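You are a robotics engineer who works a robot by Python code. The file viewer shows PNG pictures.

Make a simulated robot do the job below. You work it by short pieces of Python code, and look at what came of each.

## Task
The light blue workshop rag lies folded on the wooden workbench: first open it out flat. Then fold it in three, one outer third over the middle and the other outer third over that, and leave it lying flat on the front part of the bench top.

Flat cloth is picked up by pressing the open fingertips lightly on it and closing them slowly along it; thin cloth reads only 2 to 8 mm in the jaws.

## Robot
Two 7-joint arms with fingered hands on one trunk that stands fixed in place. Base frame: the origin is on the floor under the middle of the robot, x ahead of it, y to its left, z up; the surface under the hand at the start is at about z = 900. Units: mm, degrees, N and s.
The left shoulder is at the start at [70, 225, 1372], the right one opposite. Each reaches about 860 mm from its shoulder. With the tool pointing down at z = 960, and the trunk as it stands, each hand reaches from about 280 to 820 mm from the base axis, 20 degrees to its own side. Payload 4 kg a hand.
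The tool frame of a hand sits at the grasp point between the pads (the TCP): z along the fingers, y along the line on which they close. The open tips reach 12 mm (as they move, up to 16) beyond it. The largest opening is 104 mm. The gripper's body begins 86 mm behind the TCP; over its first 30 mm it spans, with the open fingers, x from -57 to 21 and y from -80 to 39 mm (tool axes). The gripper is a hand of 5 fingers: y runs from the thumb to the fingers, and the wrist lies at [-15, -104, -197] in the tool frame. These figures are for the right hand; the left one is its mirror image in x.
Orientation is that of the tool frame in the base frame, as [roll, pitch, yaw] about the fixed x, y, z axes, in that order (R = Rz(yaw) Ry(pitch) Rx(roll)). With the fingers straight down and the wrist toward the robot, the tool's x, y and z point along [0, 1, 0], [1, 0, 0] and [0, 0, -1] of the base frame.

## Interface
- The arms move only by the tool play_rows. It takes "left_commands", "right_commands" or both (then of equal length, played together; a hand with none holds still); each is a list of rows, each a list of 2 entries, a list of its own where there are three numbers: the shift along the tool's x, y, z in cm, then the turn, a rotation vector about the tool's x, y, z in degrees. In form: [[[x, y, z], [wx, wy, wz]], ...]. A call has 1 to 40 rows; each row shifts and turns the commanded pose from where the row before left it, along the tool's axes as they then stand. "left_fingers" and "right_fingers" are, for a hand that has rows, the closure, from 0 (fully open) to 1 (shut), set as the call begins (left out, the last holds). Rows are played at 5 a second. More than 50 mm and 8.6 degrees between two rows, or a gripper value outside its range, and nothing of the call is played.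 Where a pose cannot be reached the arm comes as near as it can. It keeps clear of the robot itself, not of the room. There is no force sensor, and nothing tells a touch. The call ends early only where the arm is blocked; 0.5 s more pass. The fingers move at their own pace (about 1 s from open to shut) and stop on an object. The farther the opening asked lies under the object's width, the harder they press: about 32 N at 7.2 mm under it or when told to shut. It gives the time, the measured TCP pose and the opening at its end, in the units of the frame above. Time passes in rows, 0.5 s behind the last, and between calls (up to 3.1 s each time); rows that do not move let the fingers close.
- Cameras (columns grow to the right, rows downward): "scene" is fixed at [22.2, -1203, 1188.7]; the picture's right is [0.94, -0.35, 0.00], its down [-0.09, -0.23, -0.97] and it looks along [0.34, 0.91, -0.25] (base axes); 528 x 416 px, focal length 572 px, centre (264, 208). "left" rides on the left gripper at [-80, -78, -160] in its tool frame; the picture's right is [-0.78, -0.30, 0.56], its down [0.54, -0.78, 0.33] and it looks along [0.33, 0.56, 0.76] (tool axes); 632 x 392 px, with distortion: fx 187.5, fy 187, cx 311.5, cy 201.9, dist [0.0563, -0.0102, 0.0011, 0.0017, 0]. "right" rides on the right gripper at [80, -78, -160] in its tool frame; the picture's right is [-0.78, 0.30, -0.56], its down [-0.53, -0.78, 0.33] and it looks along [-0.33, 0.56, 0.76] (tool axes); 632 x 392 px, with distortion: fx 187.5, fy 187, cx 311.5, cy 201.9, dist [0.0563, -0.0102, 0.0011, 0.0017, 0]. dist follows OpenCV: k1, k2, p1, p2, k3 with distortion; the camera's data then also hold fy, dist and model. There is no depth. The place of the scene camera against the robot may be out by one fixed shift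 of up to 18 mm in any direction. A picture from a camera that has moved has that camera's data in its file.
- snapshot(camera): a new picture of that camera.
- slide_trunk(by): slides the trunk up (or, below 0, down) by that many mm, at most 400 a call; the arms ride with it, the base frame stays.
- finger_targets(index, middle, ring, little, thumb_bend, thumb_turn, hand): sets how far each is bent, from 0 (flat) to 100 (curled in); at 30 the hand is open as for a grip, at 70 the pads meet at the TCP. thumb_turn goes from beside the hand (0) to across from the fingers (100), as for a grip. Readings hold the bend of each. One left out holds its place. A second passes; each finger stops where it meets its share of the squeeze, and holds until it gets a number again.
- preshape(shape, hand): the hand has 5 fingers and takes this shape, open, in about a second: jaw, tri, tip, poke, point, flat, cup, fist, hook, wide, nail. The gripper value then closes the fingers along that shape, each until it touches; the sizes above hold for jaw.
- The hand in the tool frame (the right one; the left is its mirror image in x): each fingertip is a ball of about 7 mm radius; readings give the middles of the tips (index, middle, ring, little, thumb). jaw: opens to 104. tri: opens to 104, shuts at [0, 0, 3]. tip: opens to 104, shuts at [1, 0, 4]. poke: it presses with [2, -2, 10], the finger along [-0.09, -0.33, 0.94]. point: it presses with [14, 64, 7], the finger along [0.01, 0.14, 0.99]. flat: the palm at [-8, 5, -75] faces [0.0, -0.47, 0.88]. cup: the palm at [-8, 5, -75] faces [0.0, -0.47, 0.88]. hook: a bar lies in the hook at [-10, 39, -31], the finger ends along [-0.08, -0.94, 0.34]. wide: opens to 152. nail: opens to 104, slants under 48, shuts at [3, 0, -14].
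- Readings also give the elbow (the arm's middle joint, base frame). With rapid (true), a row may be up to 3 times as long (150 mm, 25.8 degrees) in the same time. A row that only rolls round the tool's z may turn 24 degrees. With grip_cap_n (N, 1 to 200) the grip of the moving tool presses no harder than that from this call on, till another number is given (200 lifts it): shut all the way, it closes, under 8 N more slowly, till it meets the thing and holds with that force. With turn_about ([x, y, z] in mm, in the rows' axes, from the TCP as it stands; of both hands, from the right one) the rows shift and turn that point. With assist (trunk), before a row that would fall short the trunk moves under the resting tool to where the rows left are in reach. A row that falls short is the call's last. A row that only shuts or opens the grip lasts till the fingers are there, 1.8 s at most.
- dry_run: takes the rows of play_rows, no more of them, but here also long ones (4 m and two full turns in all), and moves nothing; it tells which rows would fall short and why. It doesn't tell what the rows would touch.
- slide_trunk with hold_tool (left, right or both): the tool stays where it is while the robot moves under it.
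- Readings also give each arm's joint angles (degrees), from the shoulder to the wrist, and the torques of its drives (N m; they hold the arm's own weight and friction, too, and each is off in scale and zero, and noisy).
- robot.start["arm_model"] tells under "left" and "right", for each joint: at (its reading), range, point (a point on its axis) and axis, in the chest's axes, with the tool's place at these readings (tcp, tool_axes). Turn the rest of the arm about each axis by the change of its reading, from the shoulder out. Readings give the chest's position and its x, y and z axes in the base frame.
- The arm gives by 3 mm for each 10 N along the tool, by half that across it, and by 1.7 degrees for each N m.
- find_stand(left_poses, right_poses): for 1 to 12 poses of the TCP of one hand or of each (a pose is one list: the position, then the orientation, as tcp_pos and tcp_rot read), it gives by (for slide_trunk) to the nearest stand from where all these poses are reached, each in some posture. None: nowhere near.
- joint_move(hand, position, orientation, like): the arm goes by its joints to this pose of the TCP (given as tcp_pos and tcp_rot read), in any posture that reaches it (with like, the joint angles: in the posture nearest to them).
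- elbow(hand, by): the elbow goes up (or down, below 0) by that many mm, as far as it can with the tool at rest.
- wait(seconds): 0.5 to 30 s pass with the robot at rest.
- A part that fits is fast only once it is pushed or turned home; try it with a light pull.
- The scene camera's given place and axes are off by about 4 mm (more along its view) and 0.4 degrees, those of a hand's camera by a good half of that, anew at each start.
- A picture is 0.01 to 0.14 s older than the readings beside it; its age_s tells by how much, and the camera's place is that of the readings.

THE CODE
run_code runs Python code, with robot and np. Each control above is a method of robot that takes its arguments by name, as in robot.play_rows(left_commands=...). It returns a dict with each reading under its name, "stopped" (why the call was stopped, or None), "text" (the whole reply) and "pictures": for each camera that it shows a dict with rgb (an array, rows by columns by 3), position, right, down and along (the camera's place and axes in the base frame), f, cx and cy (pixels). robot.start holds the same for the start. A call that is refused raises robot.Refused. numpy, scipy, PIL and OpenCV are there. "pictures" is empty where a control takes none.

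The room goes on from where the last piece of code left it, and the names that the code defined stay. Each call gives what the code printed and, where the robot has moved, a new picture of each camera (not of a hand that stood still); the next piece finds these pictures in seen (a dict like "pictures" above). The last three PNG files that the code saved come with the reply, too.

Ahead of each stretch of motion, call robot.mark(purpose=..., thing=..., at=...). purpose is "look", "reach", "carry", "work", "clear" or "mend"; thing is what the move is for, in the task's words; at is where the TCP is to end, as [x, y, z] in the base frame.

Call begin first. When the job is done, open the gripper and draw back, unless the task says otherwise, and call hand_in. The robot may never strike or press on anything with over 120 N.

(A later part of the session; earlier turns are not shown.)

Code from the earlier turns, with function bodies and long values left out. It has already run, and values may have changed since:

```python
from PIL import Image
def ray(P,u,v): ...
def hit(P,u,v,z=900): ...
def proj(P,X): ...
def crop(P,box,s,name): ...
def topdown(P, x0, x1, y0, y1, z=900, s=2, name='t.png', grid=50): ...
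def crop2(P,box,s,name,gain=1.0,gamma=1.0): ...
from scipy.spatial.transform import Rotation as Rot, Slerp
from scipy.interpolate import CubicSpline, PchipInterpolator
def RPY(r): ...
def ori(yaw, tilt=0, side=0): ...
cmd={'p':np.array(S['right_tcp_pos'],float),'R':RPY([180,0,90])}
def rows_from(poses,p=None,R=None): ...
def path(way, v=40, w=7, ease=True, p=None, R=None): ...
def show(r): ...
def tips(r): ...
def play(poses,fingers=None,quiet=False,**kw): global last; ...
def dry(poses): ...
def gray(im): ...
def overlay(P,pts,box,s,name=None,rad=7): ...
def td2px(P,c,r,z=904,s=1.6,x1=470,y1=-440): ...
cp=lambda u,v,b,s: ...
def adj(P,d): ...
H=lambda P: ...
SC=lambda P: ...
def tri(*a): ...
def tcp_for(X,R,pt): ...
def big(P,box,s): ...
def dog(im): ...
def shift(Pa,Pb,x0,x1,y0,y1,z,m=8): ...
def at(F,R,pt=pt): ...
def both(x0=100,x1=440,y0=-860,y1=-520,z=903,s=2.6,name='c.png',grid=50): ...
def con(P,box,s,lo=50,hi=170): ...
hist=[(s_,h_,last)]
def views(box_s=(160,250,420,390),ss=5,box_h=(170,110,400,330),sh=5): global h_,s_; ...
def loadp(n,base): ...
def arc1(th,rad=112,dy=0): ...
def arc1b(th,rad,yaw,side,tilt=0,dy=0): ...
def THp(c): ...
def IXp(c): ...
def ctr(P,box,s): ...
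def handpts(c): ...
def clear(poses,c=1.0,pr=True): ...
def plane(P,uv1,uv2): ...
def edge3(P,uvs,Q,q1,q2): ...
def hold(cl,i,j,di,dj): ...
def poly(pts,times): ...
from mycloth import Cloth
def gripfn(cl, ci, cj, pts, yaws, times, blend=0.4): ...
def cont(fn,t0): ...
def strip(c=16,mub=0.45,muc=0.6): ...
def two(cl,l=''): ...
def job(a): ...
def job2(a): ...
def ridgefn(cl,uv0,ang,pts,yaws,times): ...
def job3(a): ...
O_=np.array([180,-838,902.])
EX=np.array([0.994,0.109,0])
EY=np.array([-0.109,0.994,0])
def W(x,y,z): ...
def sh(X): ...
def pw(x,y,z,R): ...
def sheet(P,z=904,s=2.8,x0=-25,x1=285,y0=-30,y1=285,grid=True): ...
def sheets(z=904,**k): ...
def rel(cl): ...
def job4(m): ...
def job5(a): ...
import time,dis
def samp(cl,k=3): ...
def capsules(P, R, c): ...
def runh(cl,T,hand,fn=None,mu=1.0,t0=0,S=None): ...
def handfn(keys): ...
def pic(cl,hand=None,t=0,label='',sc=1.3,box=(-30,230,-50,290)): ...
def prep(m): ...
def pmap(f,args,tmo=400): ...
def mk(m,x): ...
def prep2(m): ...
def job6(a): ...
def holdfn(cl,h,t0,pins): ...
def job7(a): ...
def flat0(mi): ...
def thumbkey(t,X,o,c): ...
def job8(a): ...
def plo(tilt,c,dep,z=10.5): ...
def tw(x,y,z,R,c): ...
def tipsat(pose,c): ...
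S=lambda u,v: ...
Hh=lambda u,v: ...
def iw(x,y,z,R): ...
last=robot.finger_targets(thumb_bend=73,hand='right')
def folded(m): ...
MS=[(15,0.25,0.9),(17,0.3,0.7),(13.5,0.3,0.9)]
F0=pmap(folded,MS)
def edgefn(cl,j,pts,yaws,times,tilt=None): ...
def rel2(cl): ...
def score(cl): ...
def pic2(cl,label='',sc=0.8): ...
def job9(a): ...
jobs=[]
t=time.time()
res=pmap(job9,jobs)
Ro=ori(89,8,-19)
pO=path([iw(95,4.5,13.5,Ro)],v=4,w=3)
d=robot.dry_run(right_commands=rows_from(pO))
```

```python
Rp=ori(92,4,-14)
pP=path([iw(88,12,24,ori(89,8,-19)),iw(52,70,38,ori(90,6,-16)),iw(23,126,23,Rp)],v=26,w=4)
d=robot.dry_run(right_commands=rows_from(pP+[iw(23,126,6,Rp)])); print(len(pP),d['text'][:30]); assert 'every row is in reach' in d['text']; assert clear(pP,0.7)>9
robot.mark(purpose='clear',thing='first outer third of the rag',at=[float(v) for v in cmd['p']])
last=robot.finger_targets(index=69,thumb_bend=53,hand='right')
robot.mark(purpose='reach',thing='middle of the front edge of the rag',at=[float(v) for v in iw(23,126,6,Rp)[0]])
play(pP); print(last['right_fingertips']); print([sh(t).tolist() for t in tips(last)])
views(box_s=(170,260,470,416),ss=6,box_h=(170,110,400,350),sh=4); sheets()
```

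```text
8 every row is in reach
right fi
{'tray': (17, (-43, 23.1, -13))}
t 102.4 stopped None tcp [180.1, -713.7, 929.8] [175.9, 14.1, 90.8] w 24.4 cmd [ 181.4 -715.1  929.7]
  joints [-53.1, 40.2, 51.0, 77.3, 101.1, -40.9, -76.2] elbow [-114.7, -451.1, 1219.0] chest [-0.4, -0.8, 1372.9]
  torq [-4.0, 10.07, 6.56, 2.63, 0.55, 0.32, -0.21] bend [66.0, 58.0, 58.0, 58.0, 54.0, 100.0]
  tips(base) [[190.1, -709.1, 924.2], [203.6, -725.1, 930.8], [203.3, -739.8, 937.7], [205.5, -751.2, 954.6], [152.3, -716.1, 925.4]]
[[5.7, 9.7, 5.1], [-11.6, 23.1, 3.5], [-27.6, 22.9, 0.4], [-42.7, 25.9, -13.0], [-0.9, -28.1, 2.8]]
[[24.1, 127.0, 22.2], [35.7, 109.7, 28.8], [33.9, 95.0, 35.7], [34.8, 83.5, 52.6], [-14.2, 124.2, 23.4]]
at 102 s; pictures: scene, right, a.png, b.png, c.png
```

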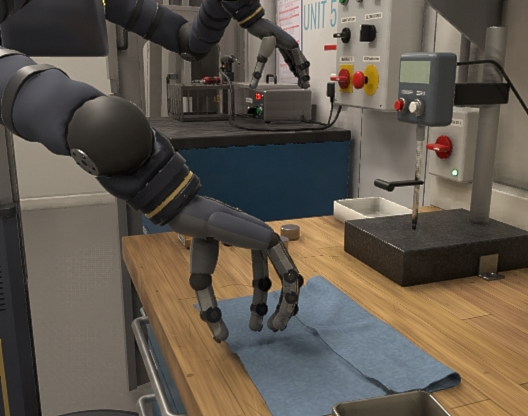

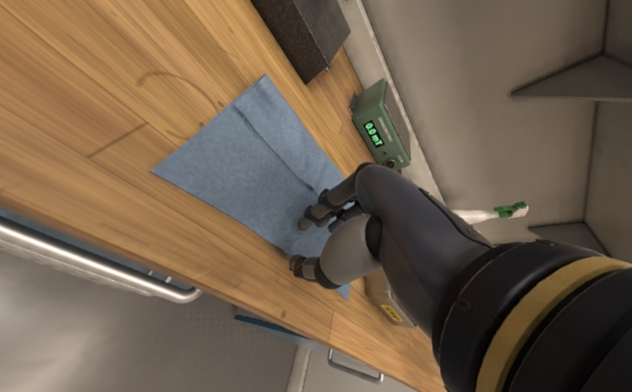

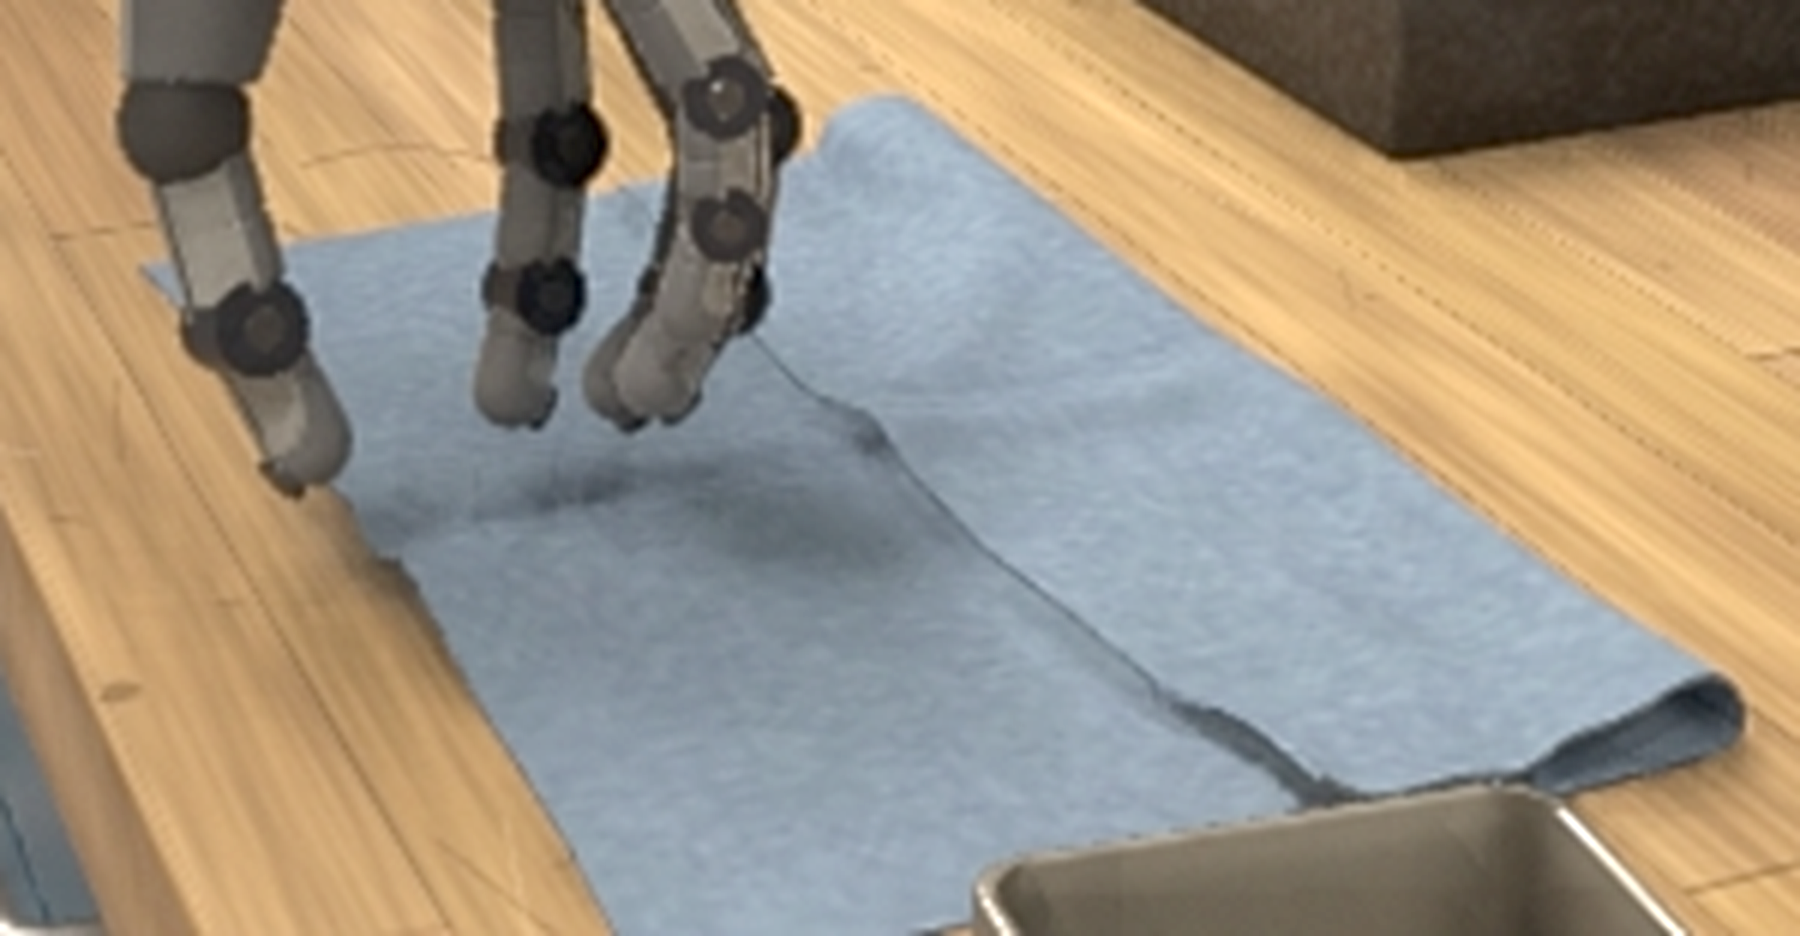

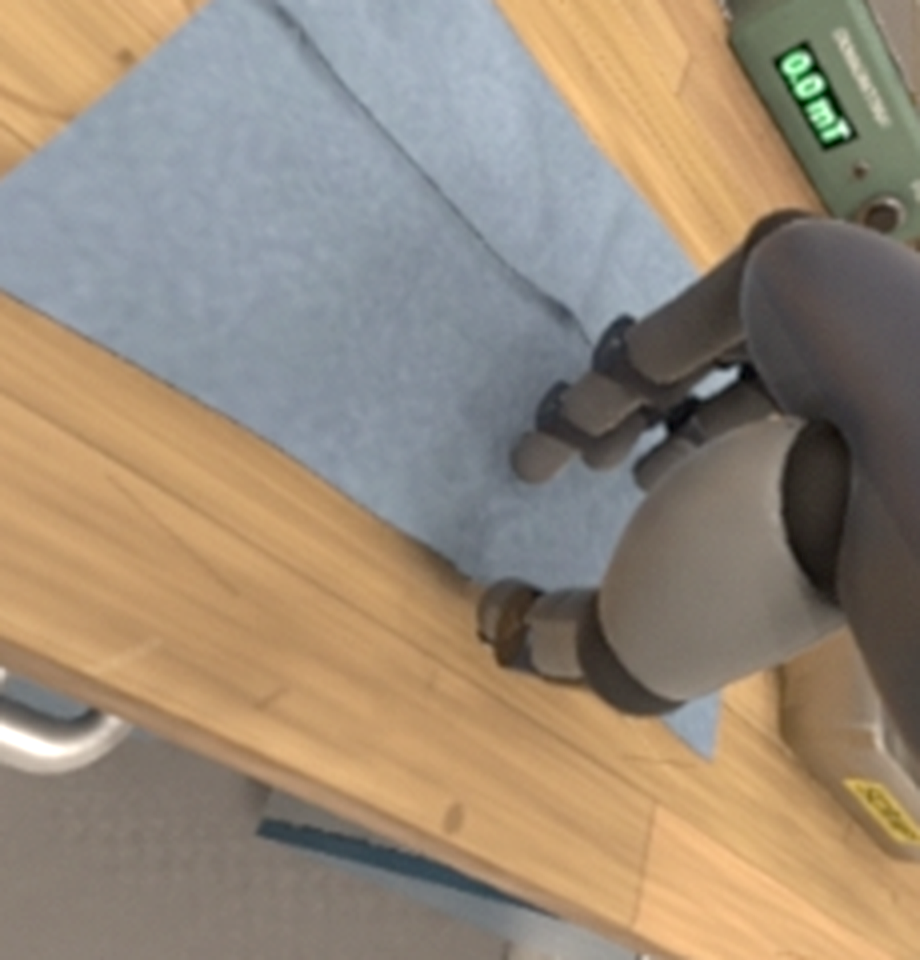

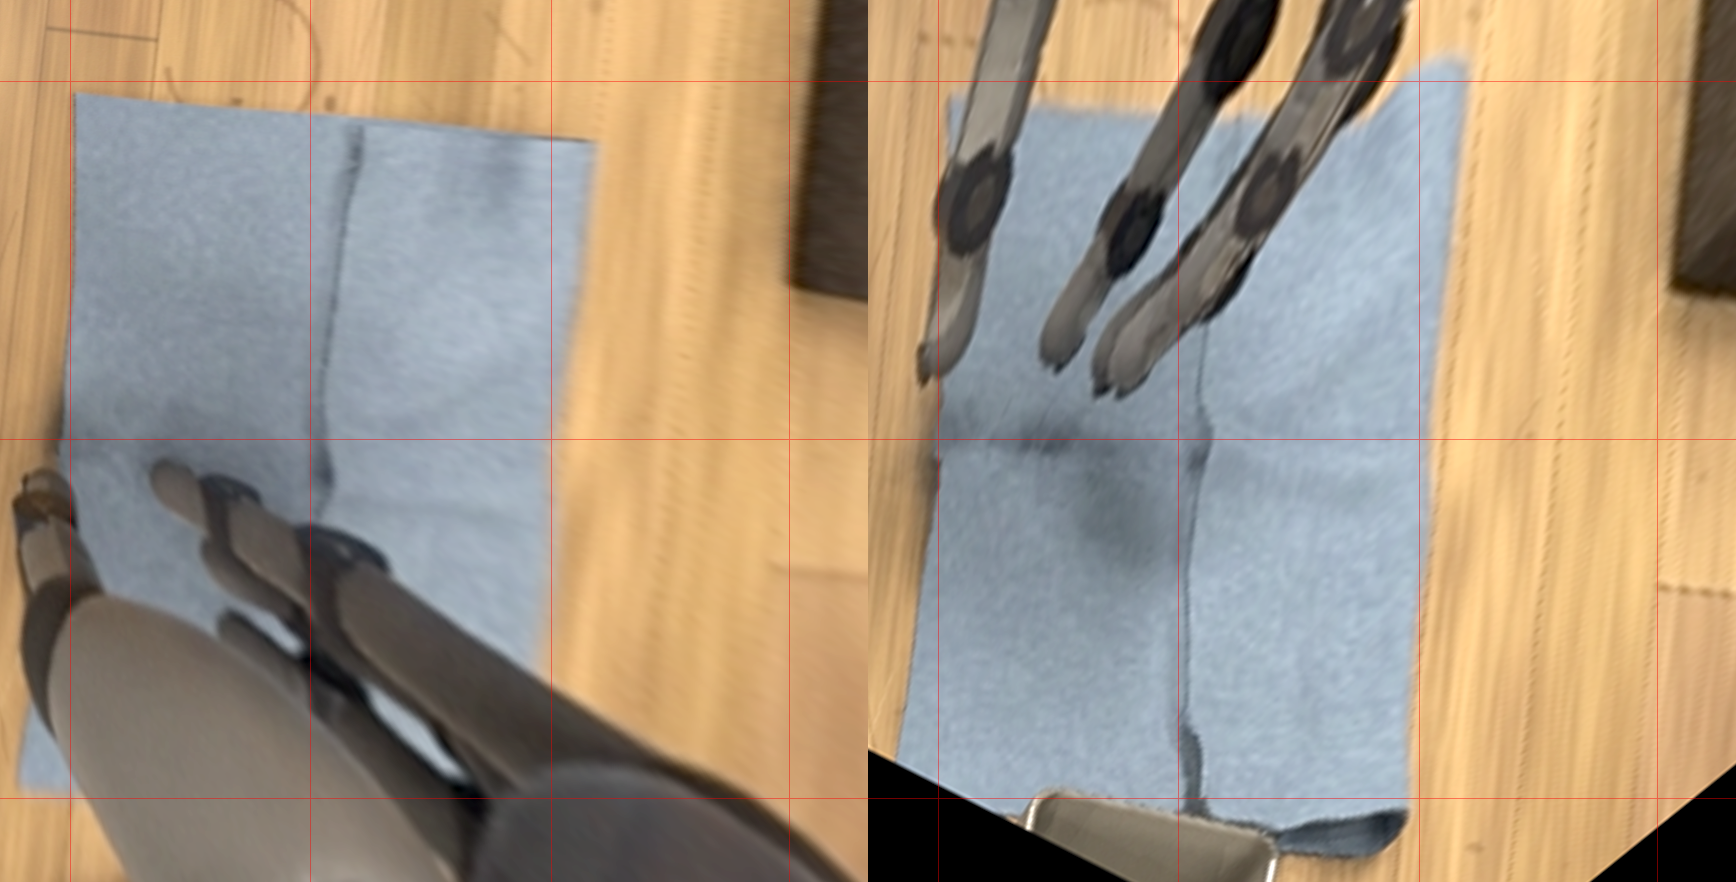

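```python
a=con(s_,(205,320,265,380),15,50,190); b=con(h_,(255,220,315,280),15,50,190)
Image.fromarray(np.hstack([a,b])).save('a.png')
hh=hist[-6][1]  # view from the far half earlier
for i in range(len(hist)-12,len(hist)): print(i,sh(hist[i][1]['position']),hist[i][2]['clock'])
```

```text
34 [ 45.7 232.9 162. ] 79.7
35 [ 46.  231.5 151. ] 81.0
36 [ 46.9 231.2 146.3] 83.0
37 [ -4.3 225.8 144.6] 85.2
38 [-35.  210.7 133.7] 86.7
39 [-28.9 229.9 122.3] 88.4
40 [ 50.6 182.2 156.4] 90.9
41 [ 64.7 174.9 138.6] 93.6
42 [ 64.2 174.8 134.9] 95.8
43 [  8.7 148.9 123.2] 97.9
44 [  9.  139.1 127.5] 99.0
45 [-63.7 243.7 154.4] 102.4
at 102 s; pictures: a.png
```

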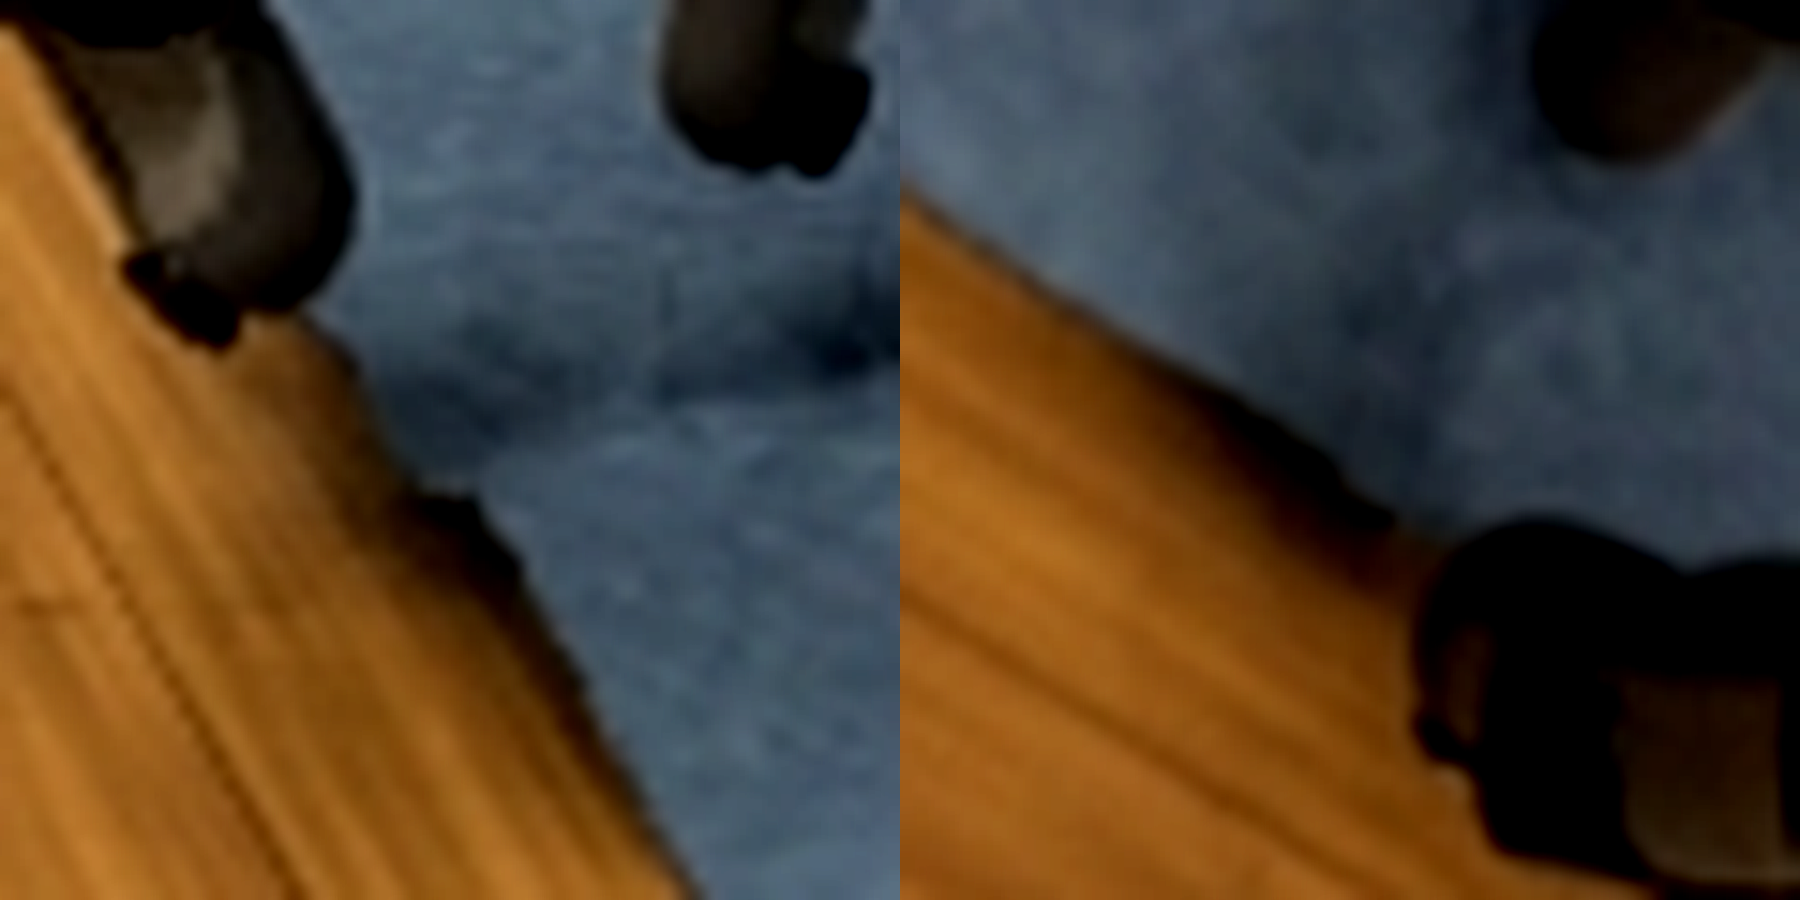

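```python
def onplane(P,uv,x0,k):
    o,d=ray(P,*uv); o=np.array([(o-O_)@EX,(o-O_)@EY,o[2]-O_[2]]); d=np.array([d@EX,d@EY,d[2]])
    t=(x0+k*(o[1]-125)-o[0])/(d[0]-k*d[1]); return (o+t*d).round(1)
S=lambda u,v:cp(u,v,(205,320),15)
for q in ((300,315),(350,360),(385,440),(415,490),(475,495),(520,565),(585,690),(640,800),(695,890)):
    print(q,sh(hit(s_,*S(*q),902)),sh(hit(s_,*S(*q),906)))
Hh=lambda u,v:cp(u-900,v,(255,220),15)
for q in ((905,180),(1100,320),(1230,395),(1325,460),(1400,520)): print(q,sh(hit(h_,*Hh(*q),902)),sh(hit(h_,*Hh(*q),906)))
print(tri((s_,S(350,360)),(h_,Hh(1325,460))),sh(tri((s_,S(350,360)),(h_,Hh(1325,460)))[0]))
for i in (43,44):
    P=hist[i][1]; Image.fromarray(sheet(P,903)).save('a.png' if i==43 else 'b.png')
```

```text
(300, 315) [  2.5 152.7   0. ] [ -0.5 145.5   4. ]
(350, 360) [  3.  145.1   0. ] [ -0.  138.1   4. ]
(385, 440) [  0.6 133.7   0. ] [ -2.4 126.8   4. ]
(415, 490) [ -0.4 126.6   0. ] [ -3.3 119.8   4. ]
(475, 495) [  2.9 124.1   0. ] [-1.000e-01  1.174e+02  4.000e+00]
(520, 565) [  1.7 114.3   0. ] [ -1.3 107.7   4. ]
(585, 690) [-1.3 98.   0. ] [-4.2 91.7  4. ]
(640, 800) [-3.8 84.5  0. ] [-6.7 78.3  4. ]
(695, 890) [-5.3 73.6  0. ] [-8.2 67.5  4. ]
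(905, 180) [  0.7 165.3   0. ] [ -1.  167.3   4. ]
(1100, 320) [ -1.1 148.7   0. ] [ -2.7 151.2   4. ]
(1230, 395) [ -1.3 137.2   0. ] [ -2.9 140.    4. ]
(1325, 460) [ -2.1 128.    0. ] [ -3.7 131.    4. ]
(1400, 520) [ -3.2 120.3   0. ] [ -4.8 123.5   4. ]
(array([ 162.1, -706.6,  908.7]), [1.2, 1.2]) [ -3.5 132.6   6.7]
at 102 s; pictures: a.png, b.png
```

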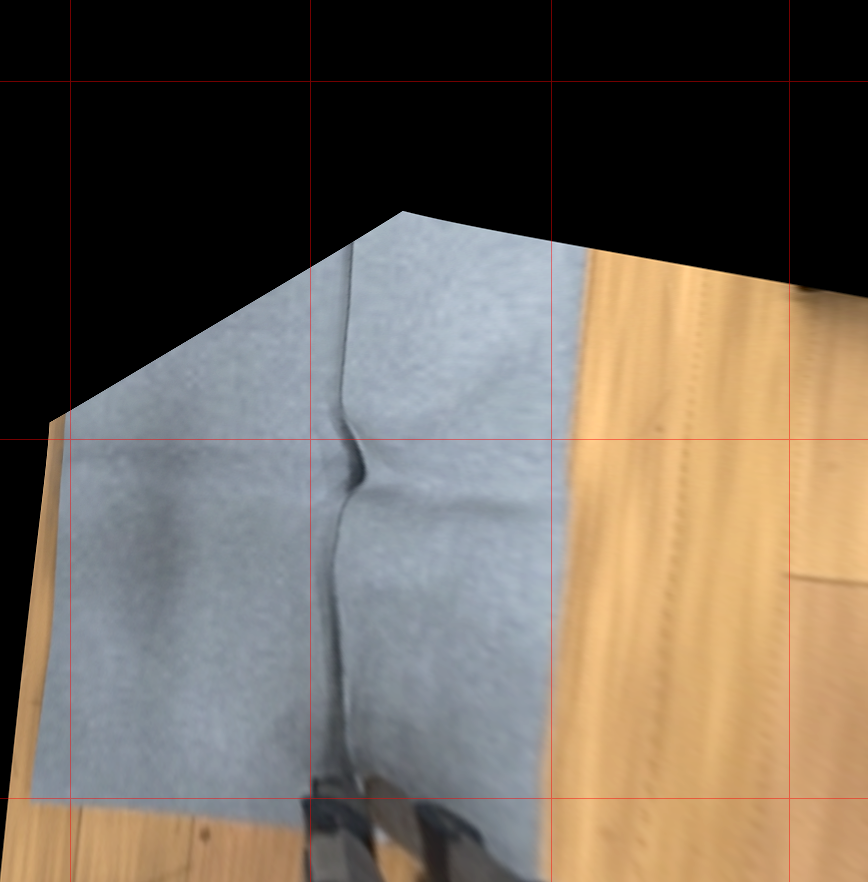

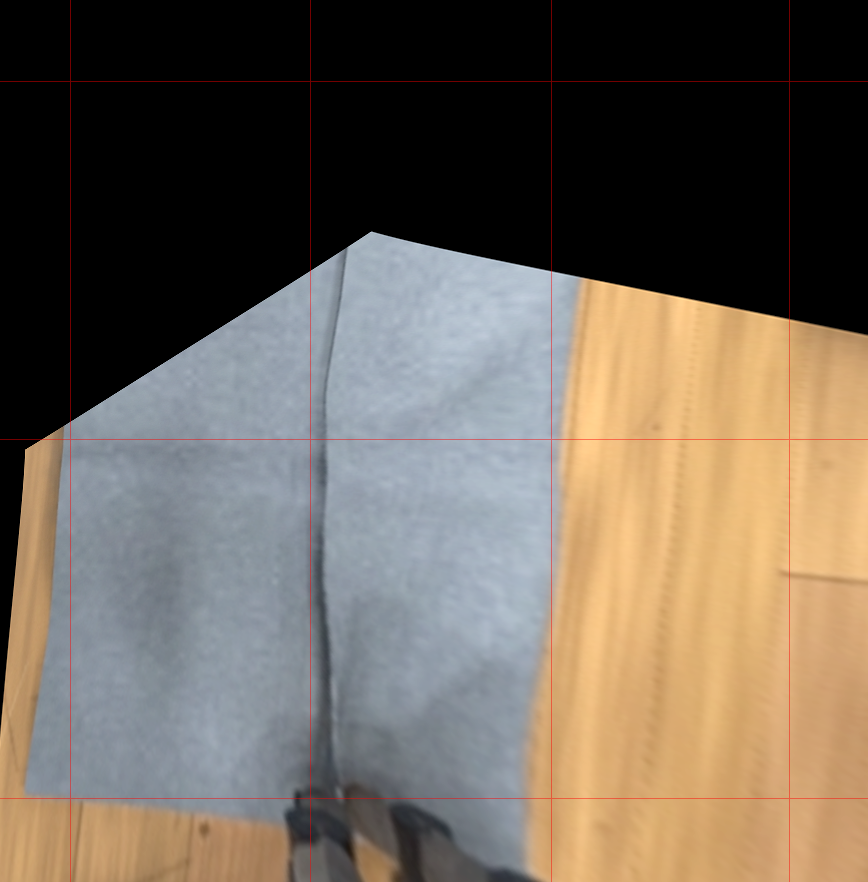

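```python
pQ=path([iw(20.5,119.5,14,Rp),iw(20,118.5,6.7,Rp)],v=6,w=3)
d=robot.dry_run(right_commands=rows_from(pQ)); print(len(pQ),d['text'][:30]); assert 'every row is in reach' in d['text']
play(pQ); print(last['right_fingertips']); print([sh(t).tolist() for t in tips(last)])
views(box_s=(190,300,310,390),ss=12,box_h=(255,200,345,290),sh=10)
```

```text
5 every row is in reach
right fi
t 103.9 stopped None tcp [178.4, -721.8, 914.9] [175.9, 14.1, 90.8] w 23.5 cmd [ 179.3 -722.9  913.4]
  joints [-49.6, 40.5, 49.7, 72.5, 102.0, -42.0, -80.2] elbow [-104.7, -448.5, 1205.7] chest [0.5, 0.6, 1372.3]
  torq [-5.12, 10.27, 5.47, 2.19, 0.16, 0.34, -0.17] bend [68.0, 58.0, 58.0, 58.0, 55.0, 100.0]
  tips(base) [[186.7, -716.1, 909.2], [201.9, -733.2, 915.9], [201.6, -747.9, 922.8], [203.8, -759.3, 939.7], [148.9, -725.6, 910.5]]
[[6.8, 8.1, 4.8], [-11.6, 23.1, 3.5], [-27.6, 22.9, 0.4], [-42.7, 25.9, -13.0], [-2.2, -29.8, 3.0]]
[[20.0, 120.4, 7.2], [33.1, 101.8, 13.9], [31.3, 87.2, 20.8], [32.3, 75.7, 37.7], [-18.6, 115.1, 8.5]]
at 104 s; pictures: scene, right, a.png, b.png
```

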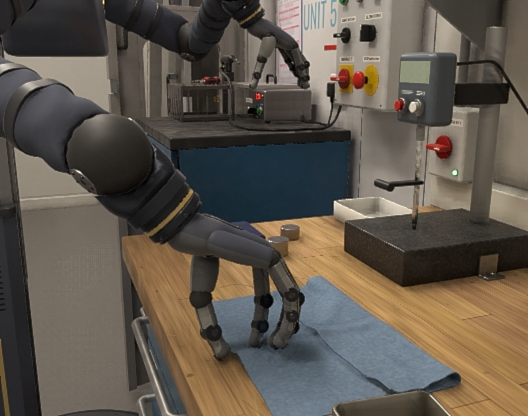

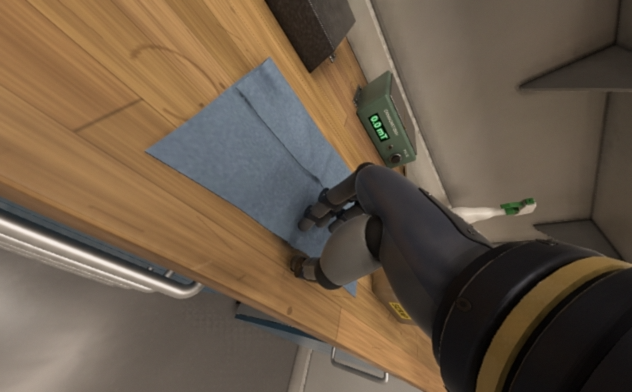

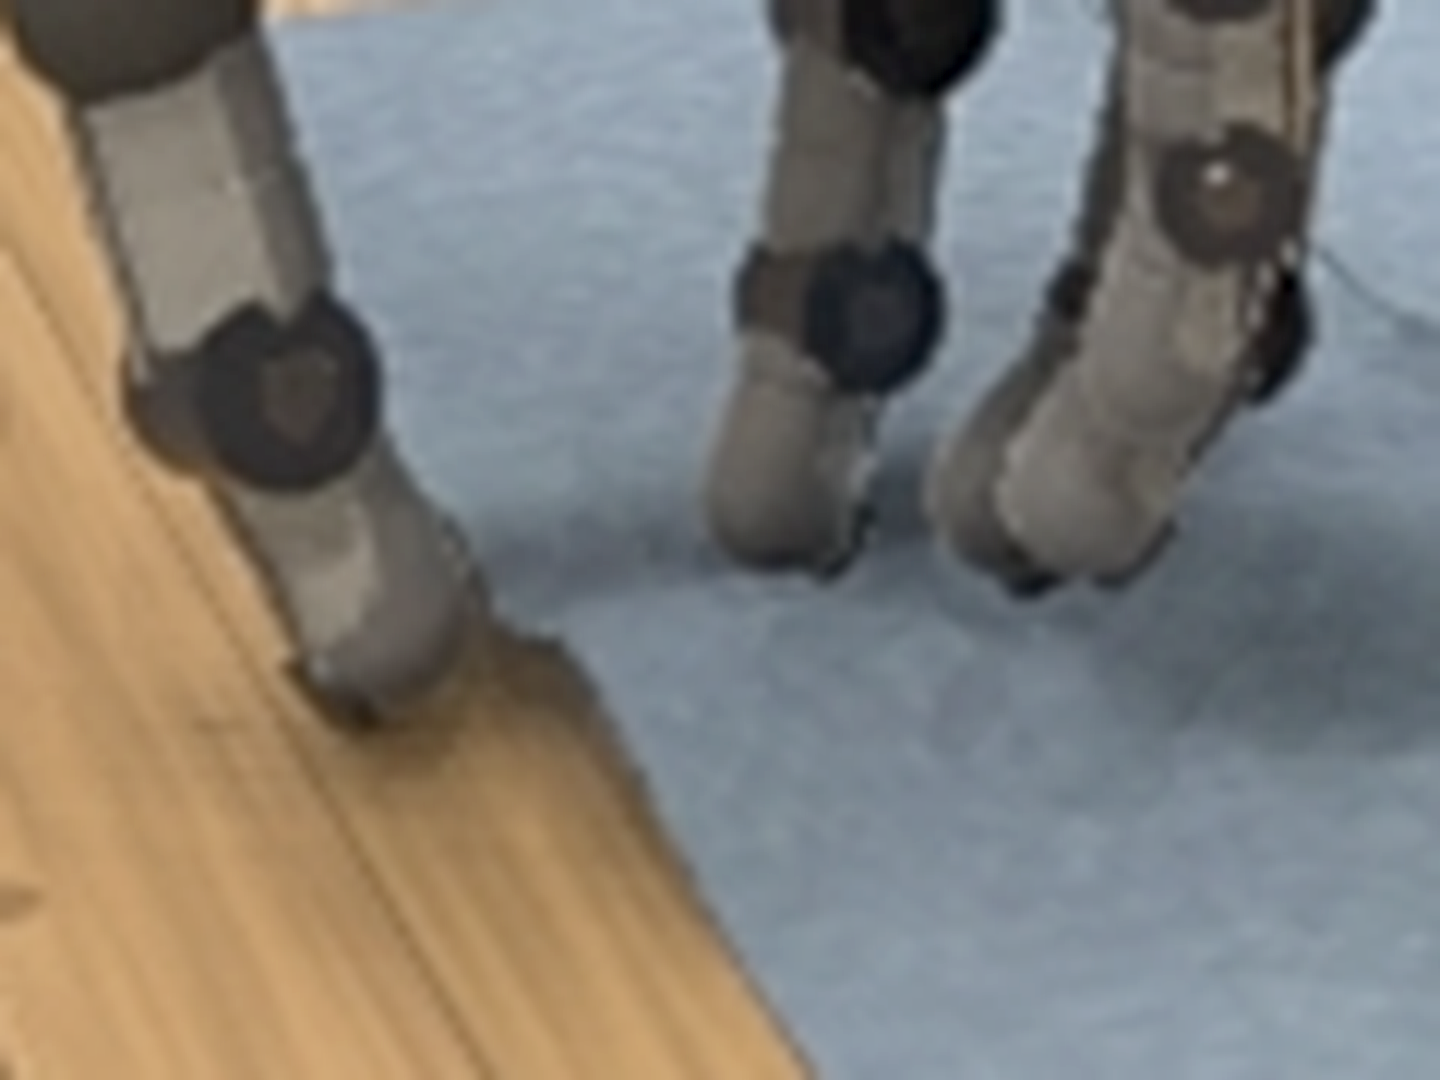

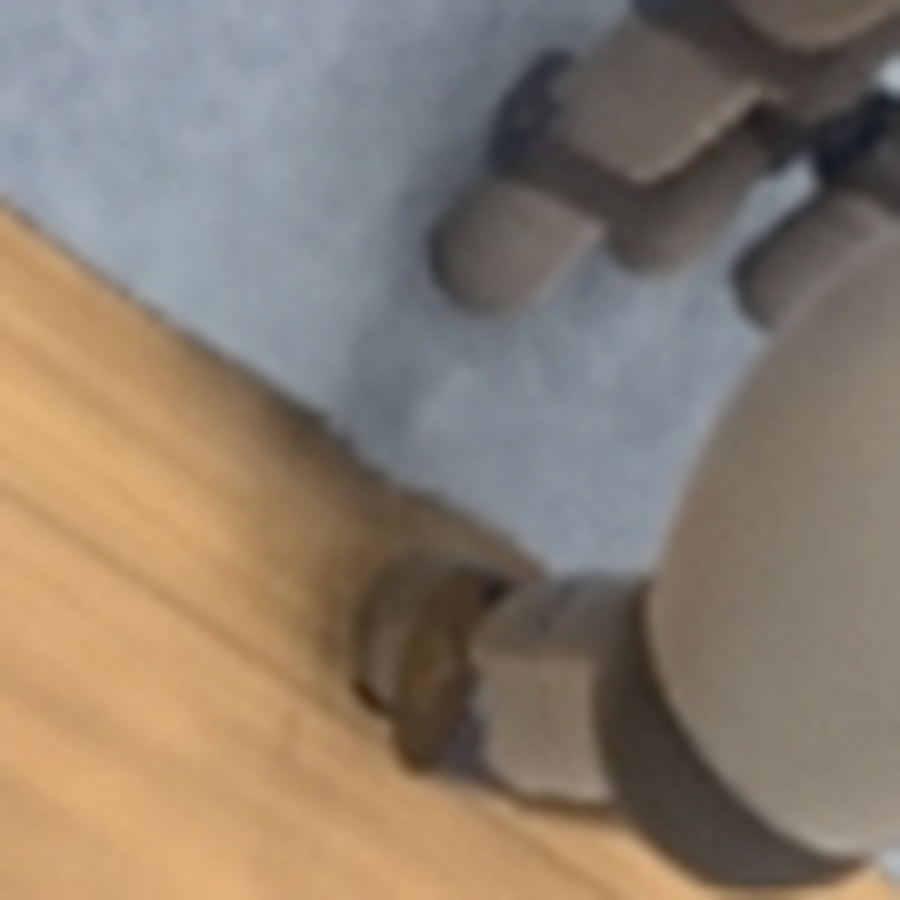

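```python
play(path([iw(20,118.5,4.4,Rp)],v=4),quiet=True); print([sh(t).tolist() for t in tips(last)],last['right_tcp_pos'],last['right_joint torques'])
last=robot.finger_targets(thumb_bend=73,hand='right'); show(last); print(last['right_fingertips']); print([sh(t).tolist() for t in tips(last)])
views(box_s=(190,300,310,390),ss=12,box_h=(255,200,345,290),sh=10)
```

```text
[[18.6, 121.4, 8.4], [31.8, 102.8, 15.1], [30.0, 88.1, 22.1], [31.0, 76.7, 38.9], [-21.0, 116.0, 9.5]] [176.9, -721.0, 916.2] [-3.8, 9.56, 3.28, 2.51, 0.59, -0.12, 0.01]
t 105.9 stopped None tcp [178.8, -721.9, 914.2] [176.4, 14.2, 90.9] w 23.7 cmd [ 179.3 -722.9  911.1]
  joints [-49.7, 40.7, 49.5, 72.5, 101.6, -41.8, -79.9] elbow [-106.4, -451.8, 1207.8] chest [-0.5, 1.0, 1372.0]
  torq [-3.05, 9.11, 3.9, 2.88, 0.75, -0.02, -0.06] bend [68.0, 58.0, 58.0, 58.0, 57.0, 100.0]
  tips(base) [[187.1, -716.2, 908.4], [202.3, -733.3, 915.1], [202.1, -748.0, 922.0], [204.4, -759.3, 938.8], [149.6, -724.9, 909.7]]
[[6.8, 8.1, 4.8], [-11.6, 23.1, 3.5], [-27.6, 22.9, 0.4], [-42.7, 25.9, -13.0], [-1.4, -29.5, 3.1]]
[[20.3, 120.3, 6.4], [33.5, 101.7, 13.1], [31.8, 87.0, 20.0], [32.9, 75.5, 36.8], [-17.9, 115.7, 7.7]]
at 106 s; pictures: scene, a.png, b.png
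```

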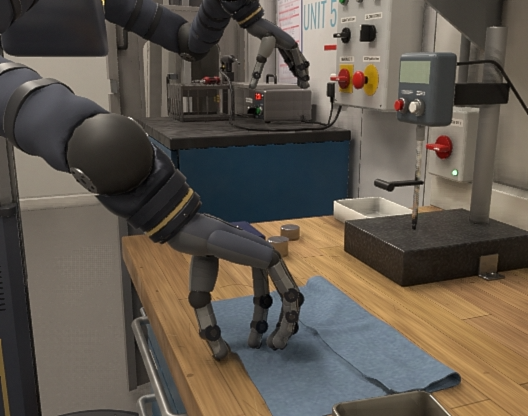

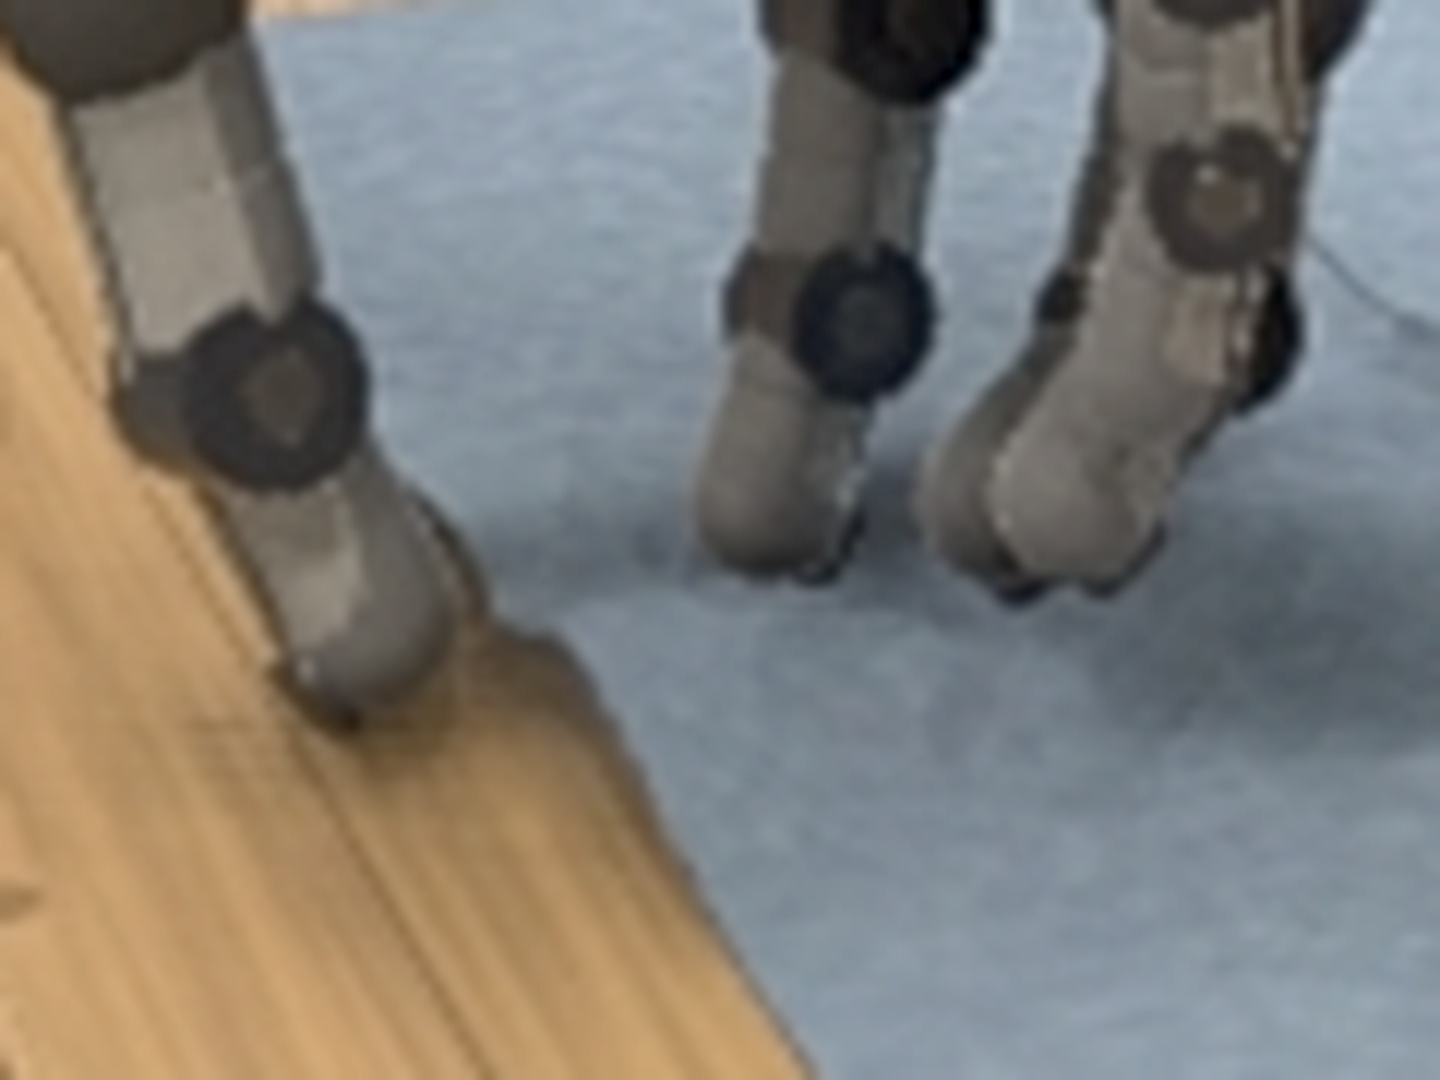

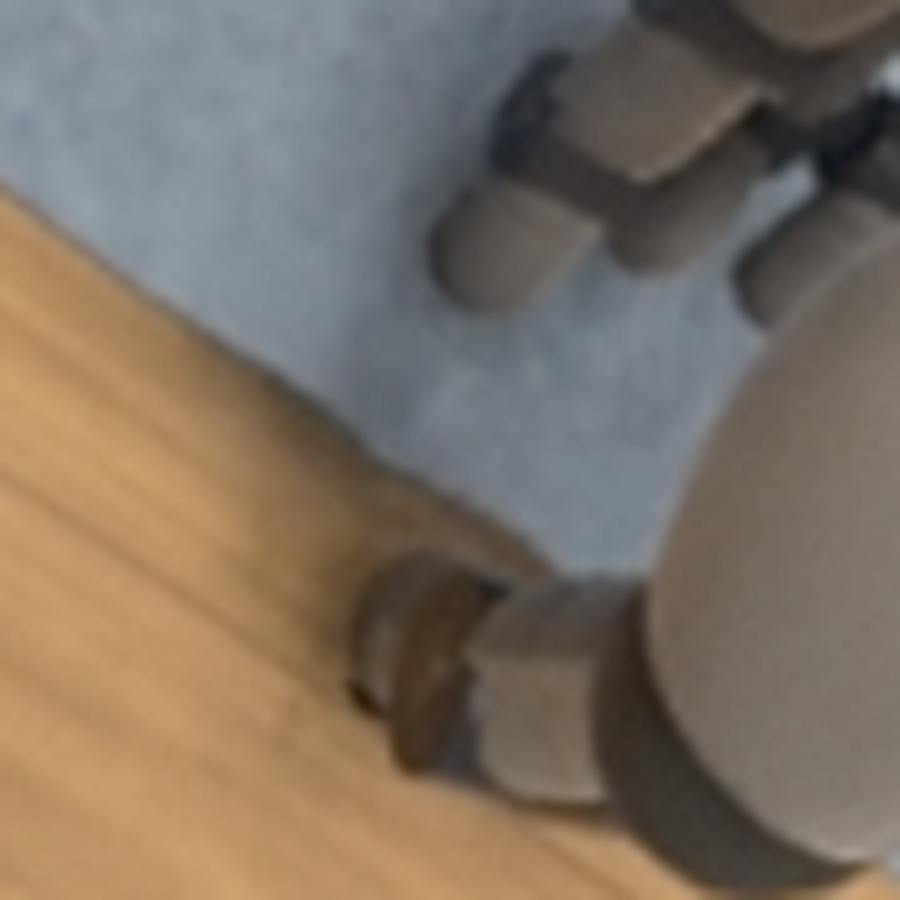

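```python
Rq=ori(92,1.5,-14)
q=iw(20,118.5,6.0,Rq)
play([q,q,q]); print(last['right_fingertips']); print([sh(t).tolist() for t in tips(last)])
views(box_s=(190,300,310,390),ss=12,box_h=(255,200,345,290),sh=10)
```

```text
t 107.0 stopped None tcp [179.6, -720.1, 913.2] [178.4, 13.9, 91.5] w 13.1 cmd [ 179.5 -722.9  913.1]
  joints [-50.9, 42.1, 48.4, 73.3, 99.8, -41.1, -76.5] elbow [-104.7, -458.3, 1215.4] chest [0.2, 0.4, 1372.2]
  torq [-3.69, 9.62, 5.99, 2.55, 0.46, 0.22, -0.2] bend [70.0, 58.0, 58.0, 58.0, 56.0, 99.0]
  tips(base) [[187.4, -716.2, 908.1], [203.1, -731.4, 913.2], [203.2, -746.2, 920.1], [206.1, -757.6, 936.8], [159.9, -715.7, 910.7]]
[[4.8, 7.8, 4.3], [-11.6, 23.1, 3.5], [-27.6, 22.9, 0.4], [-42.7, 25.9, -13.0], [5.4, -19.6, 0.7]]
[[20.6, 120.2, 6.1], [34.6, 103.4, 11.2], [33.1, 88.7, 18.1], [34.7, 77.1, 34.8], [-6.6, 123.8, 8.7]]
at 107 s; pictures: scene, right, a.png, b.png
```

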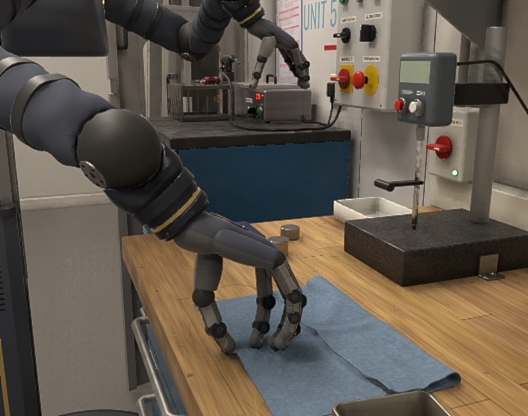

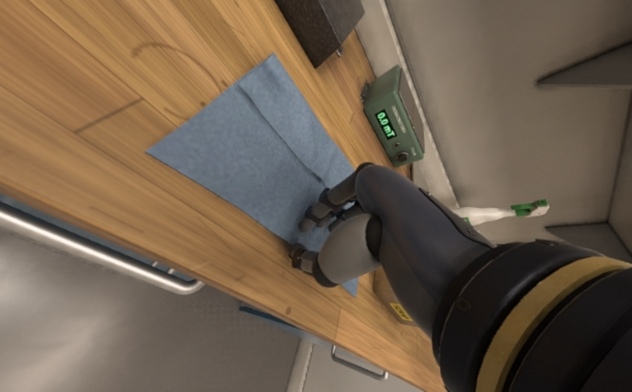

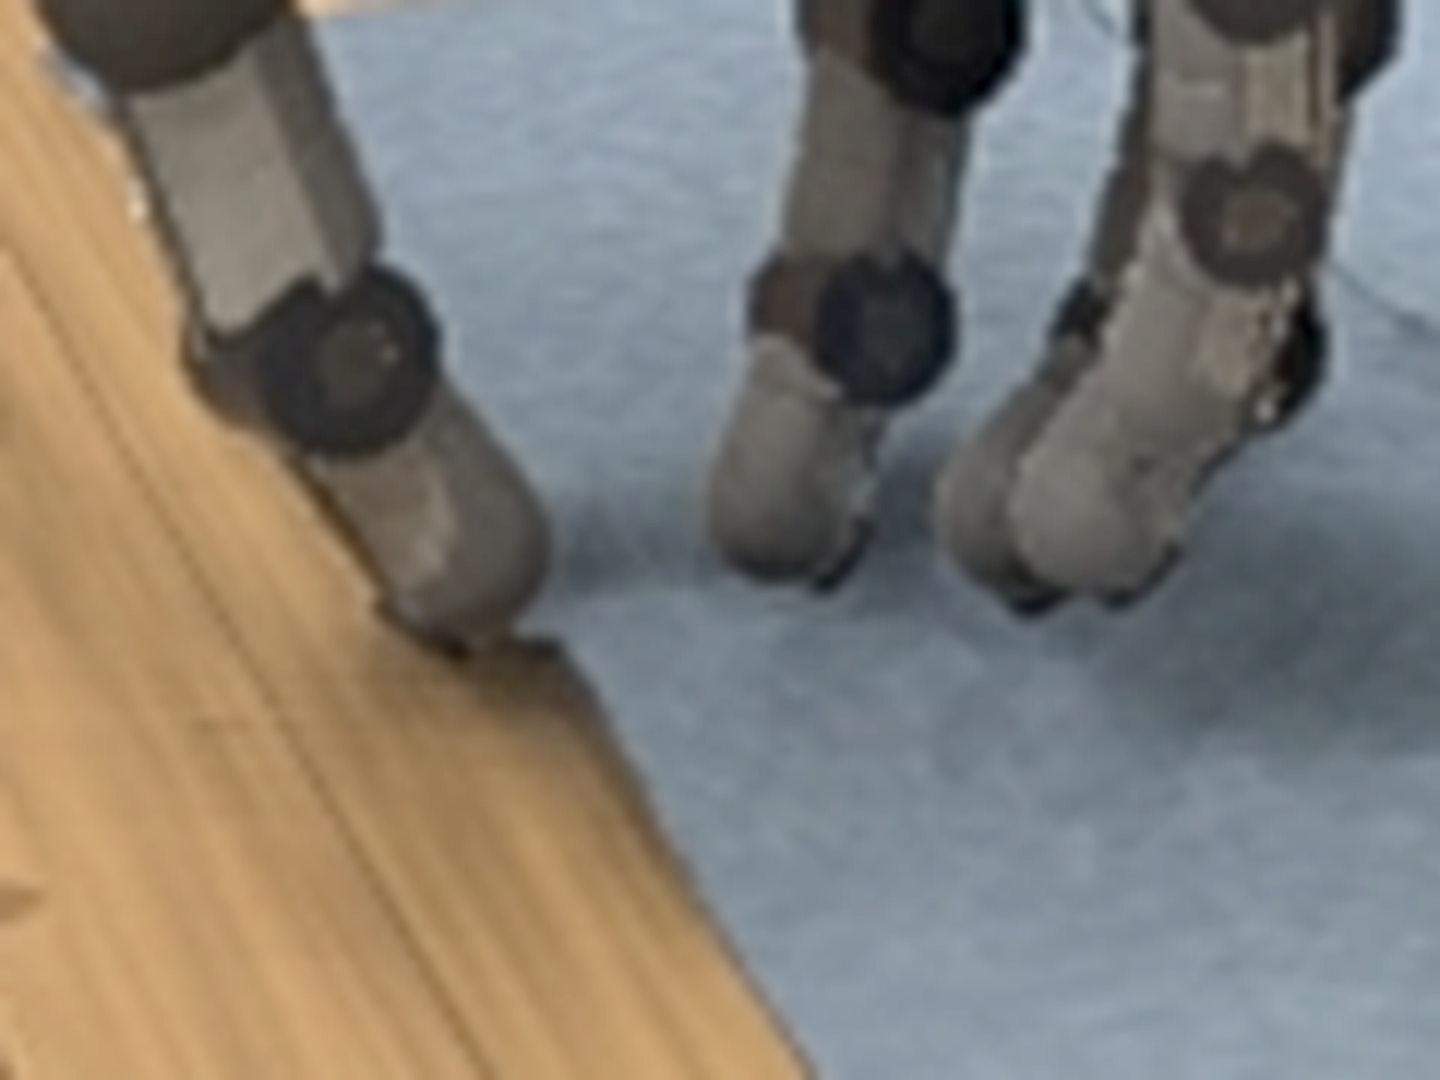

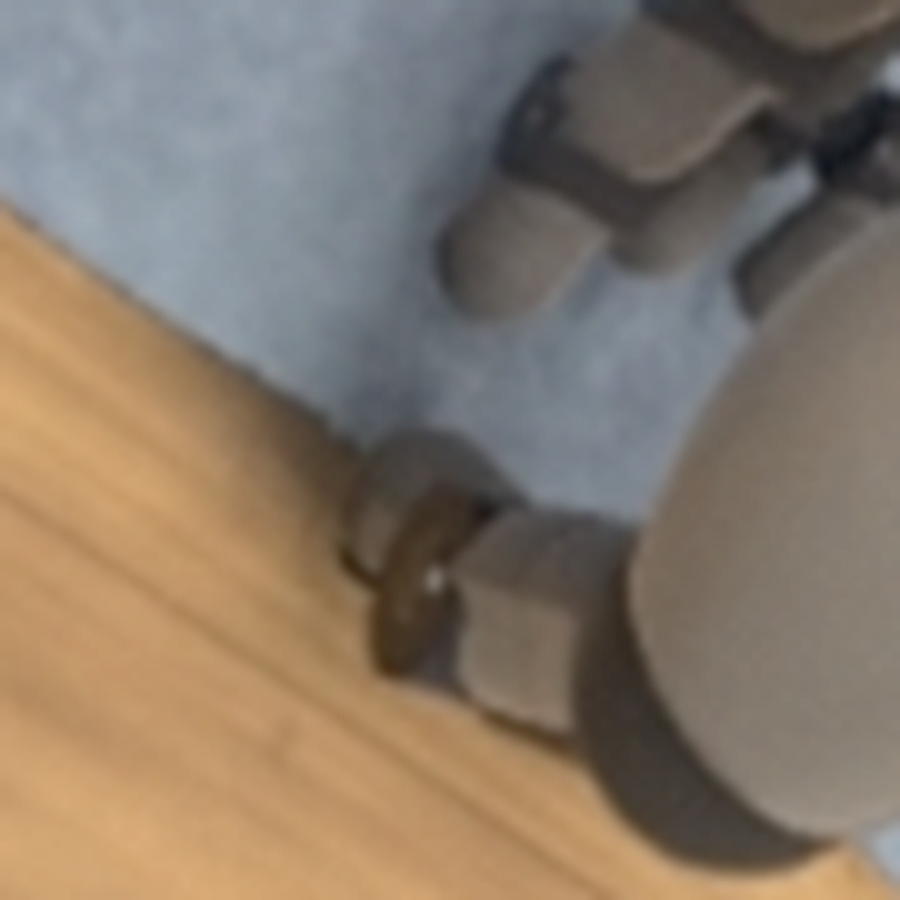

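```python
views(box_s=(190,300,310,390),ss=12,box_h=(255,200,345,290),sh=10)
print(last['text'])
```

```text
clock: 107.0
left_tcp_pos: [477.5, -66.1, 1136.6]
left_tcp_rot: [180.0, 0.0, 90.0]
left_grip_width: 103.5
left_shape: jaw
left_bend: [30.0, 30.0, 30.0, 30.0, 30.0, 97.0]
left_fingertips: [[-5.7, 57.5, 2.9], [11.3, 59.1, 3.6], [27.4, 59.4, -0.1], [42.8, 56.7, -18.5], [-0.2, -58.6, 1.7]]
left_joint angles: [63.6, 6.0, -71.8, 107.1, 28.6, -108.1, 79.2]
left_joint torques: [15.61, -3.66, 5.41, 2.77, -0.8, -0.12, -0.03]
left_elbow: [369.2, 243.5, 1232.2]
right_tcp_pos: [179.6, -720.1, 913.2]
right_tcp_rot: [178.4, 13.9, 91.5]
right_grip_width: 13.1
right_shape: fingers
right_bend: [70.0, 58.0, 58.0, 58.0, 56.0, 99.0]
right_fingertips: [[4.8, 7.8, 4.3], [-11.6, 23.1, 3.5], [-27.6, 22.9, 0.4], [-42.7, 25.9, -13.0], [5.4, -19.6, 0.7]]
right_joint angles: [-50.9, 42.1, 48.4, 73.3, 99.8, -41.1, -76.5]
right_joint torques: [-3.69, 9.62, 5.99, 2.55, 0.46, 0.22, -0.2]
right_elbow: [-104.7, -458.3, 1215.4]
right joints allow a turn about the tool's z of: [20.0, -130.0]
trunk travel left (down, up): [-867.0, 73.0]
chest position: [0.2, 0.4, 1372.2]
chest axes: [[1.0, 0.0001, 0.0], [-0.0001, 1.0, -0.0001], [0.0, 0.0001, 1.0]]
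at 107 s; pictures: a.png, b.png
```

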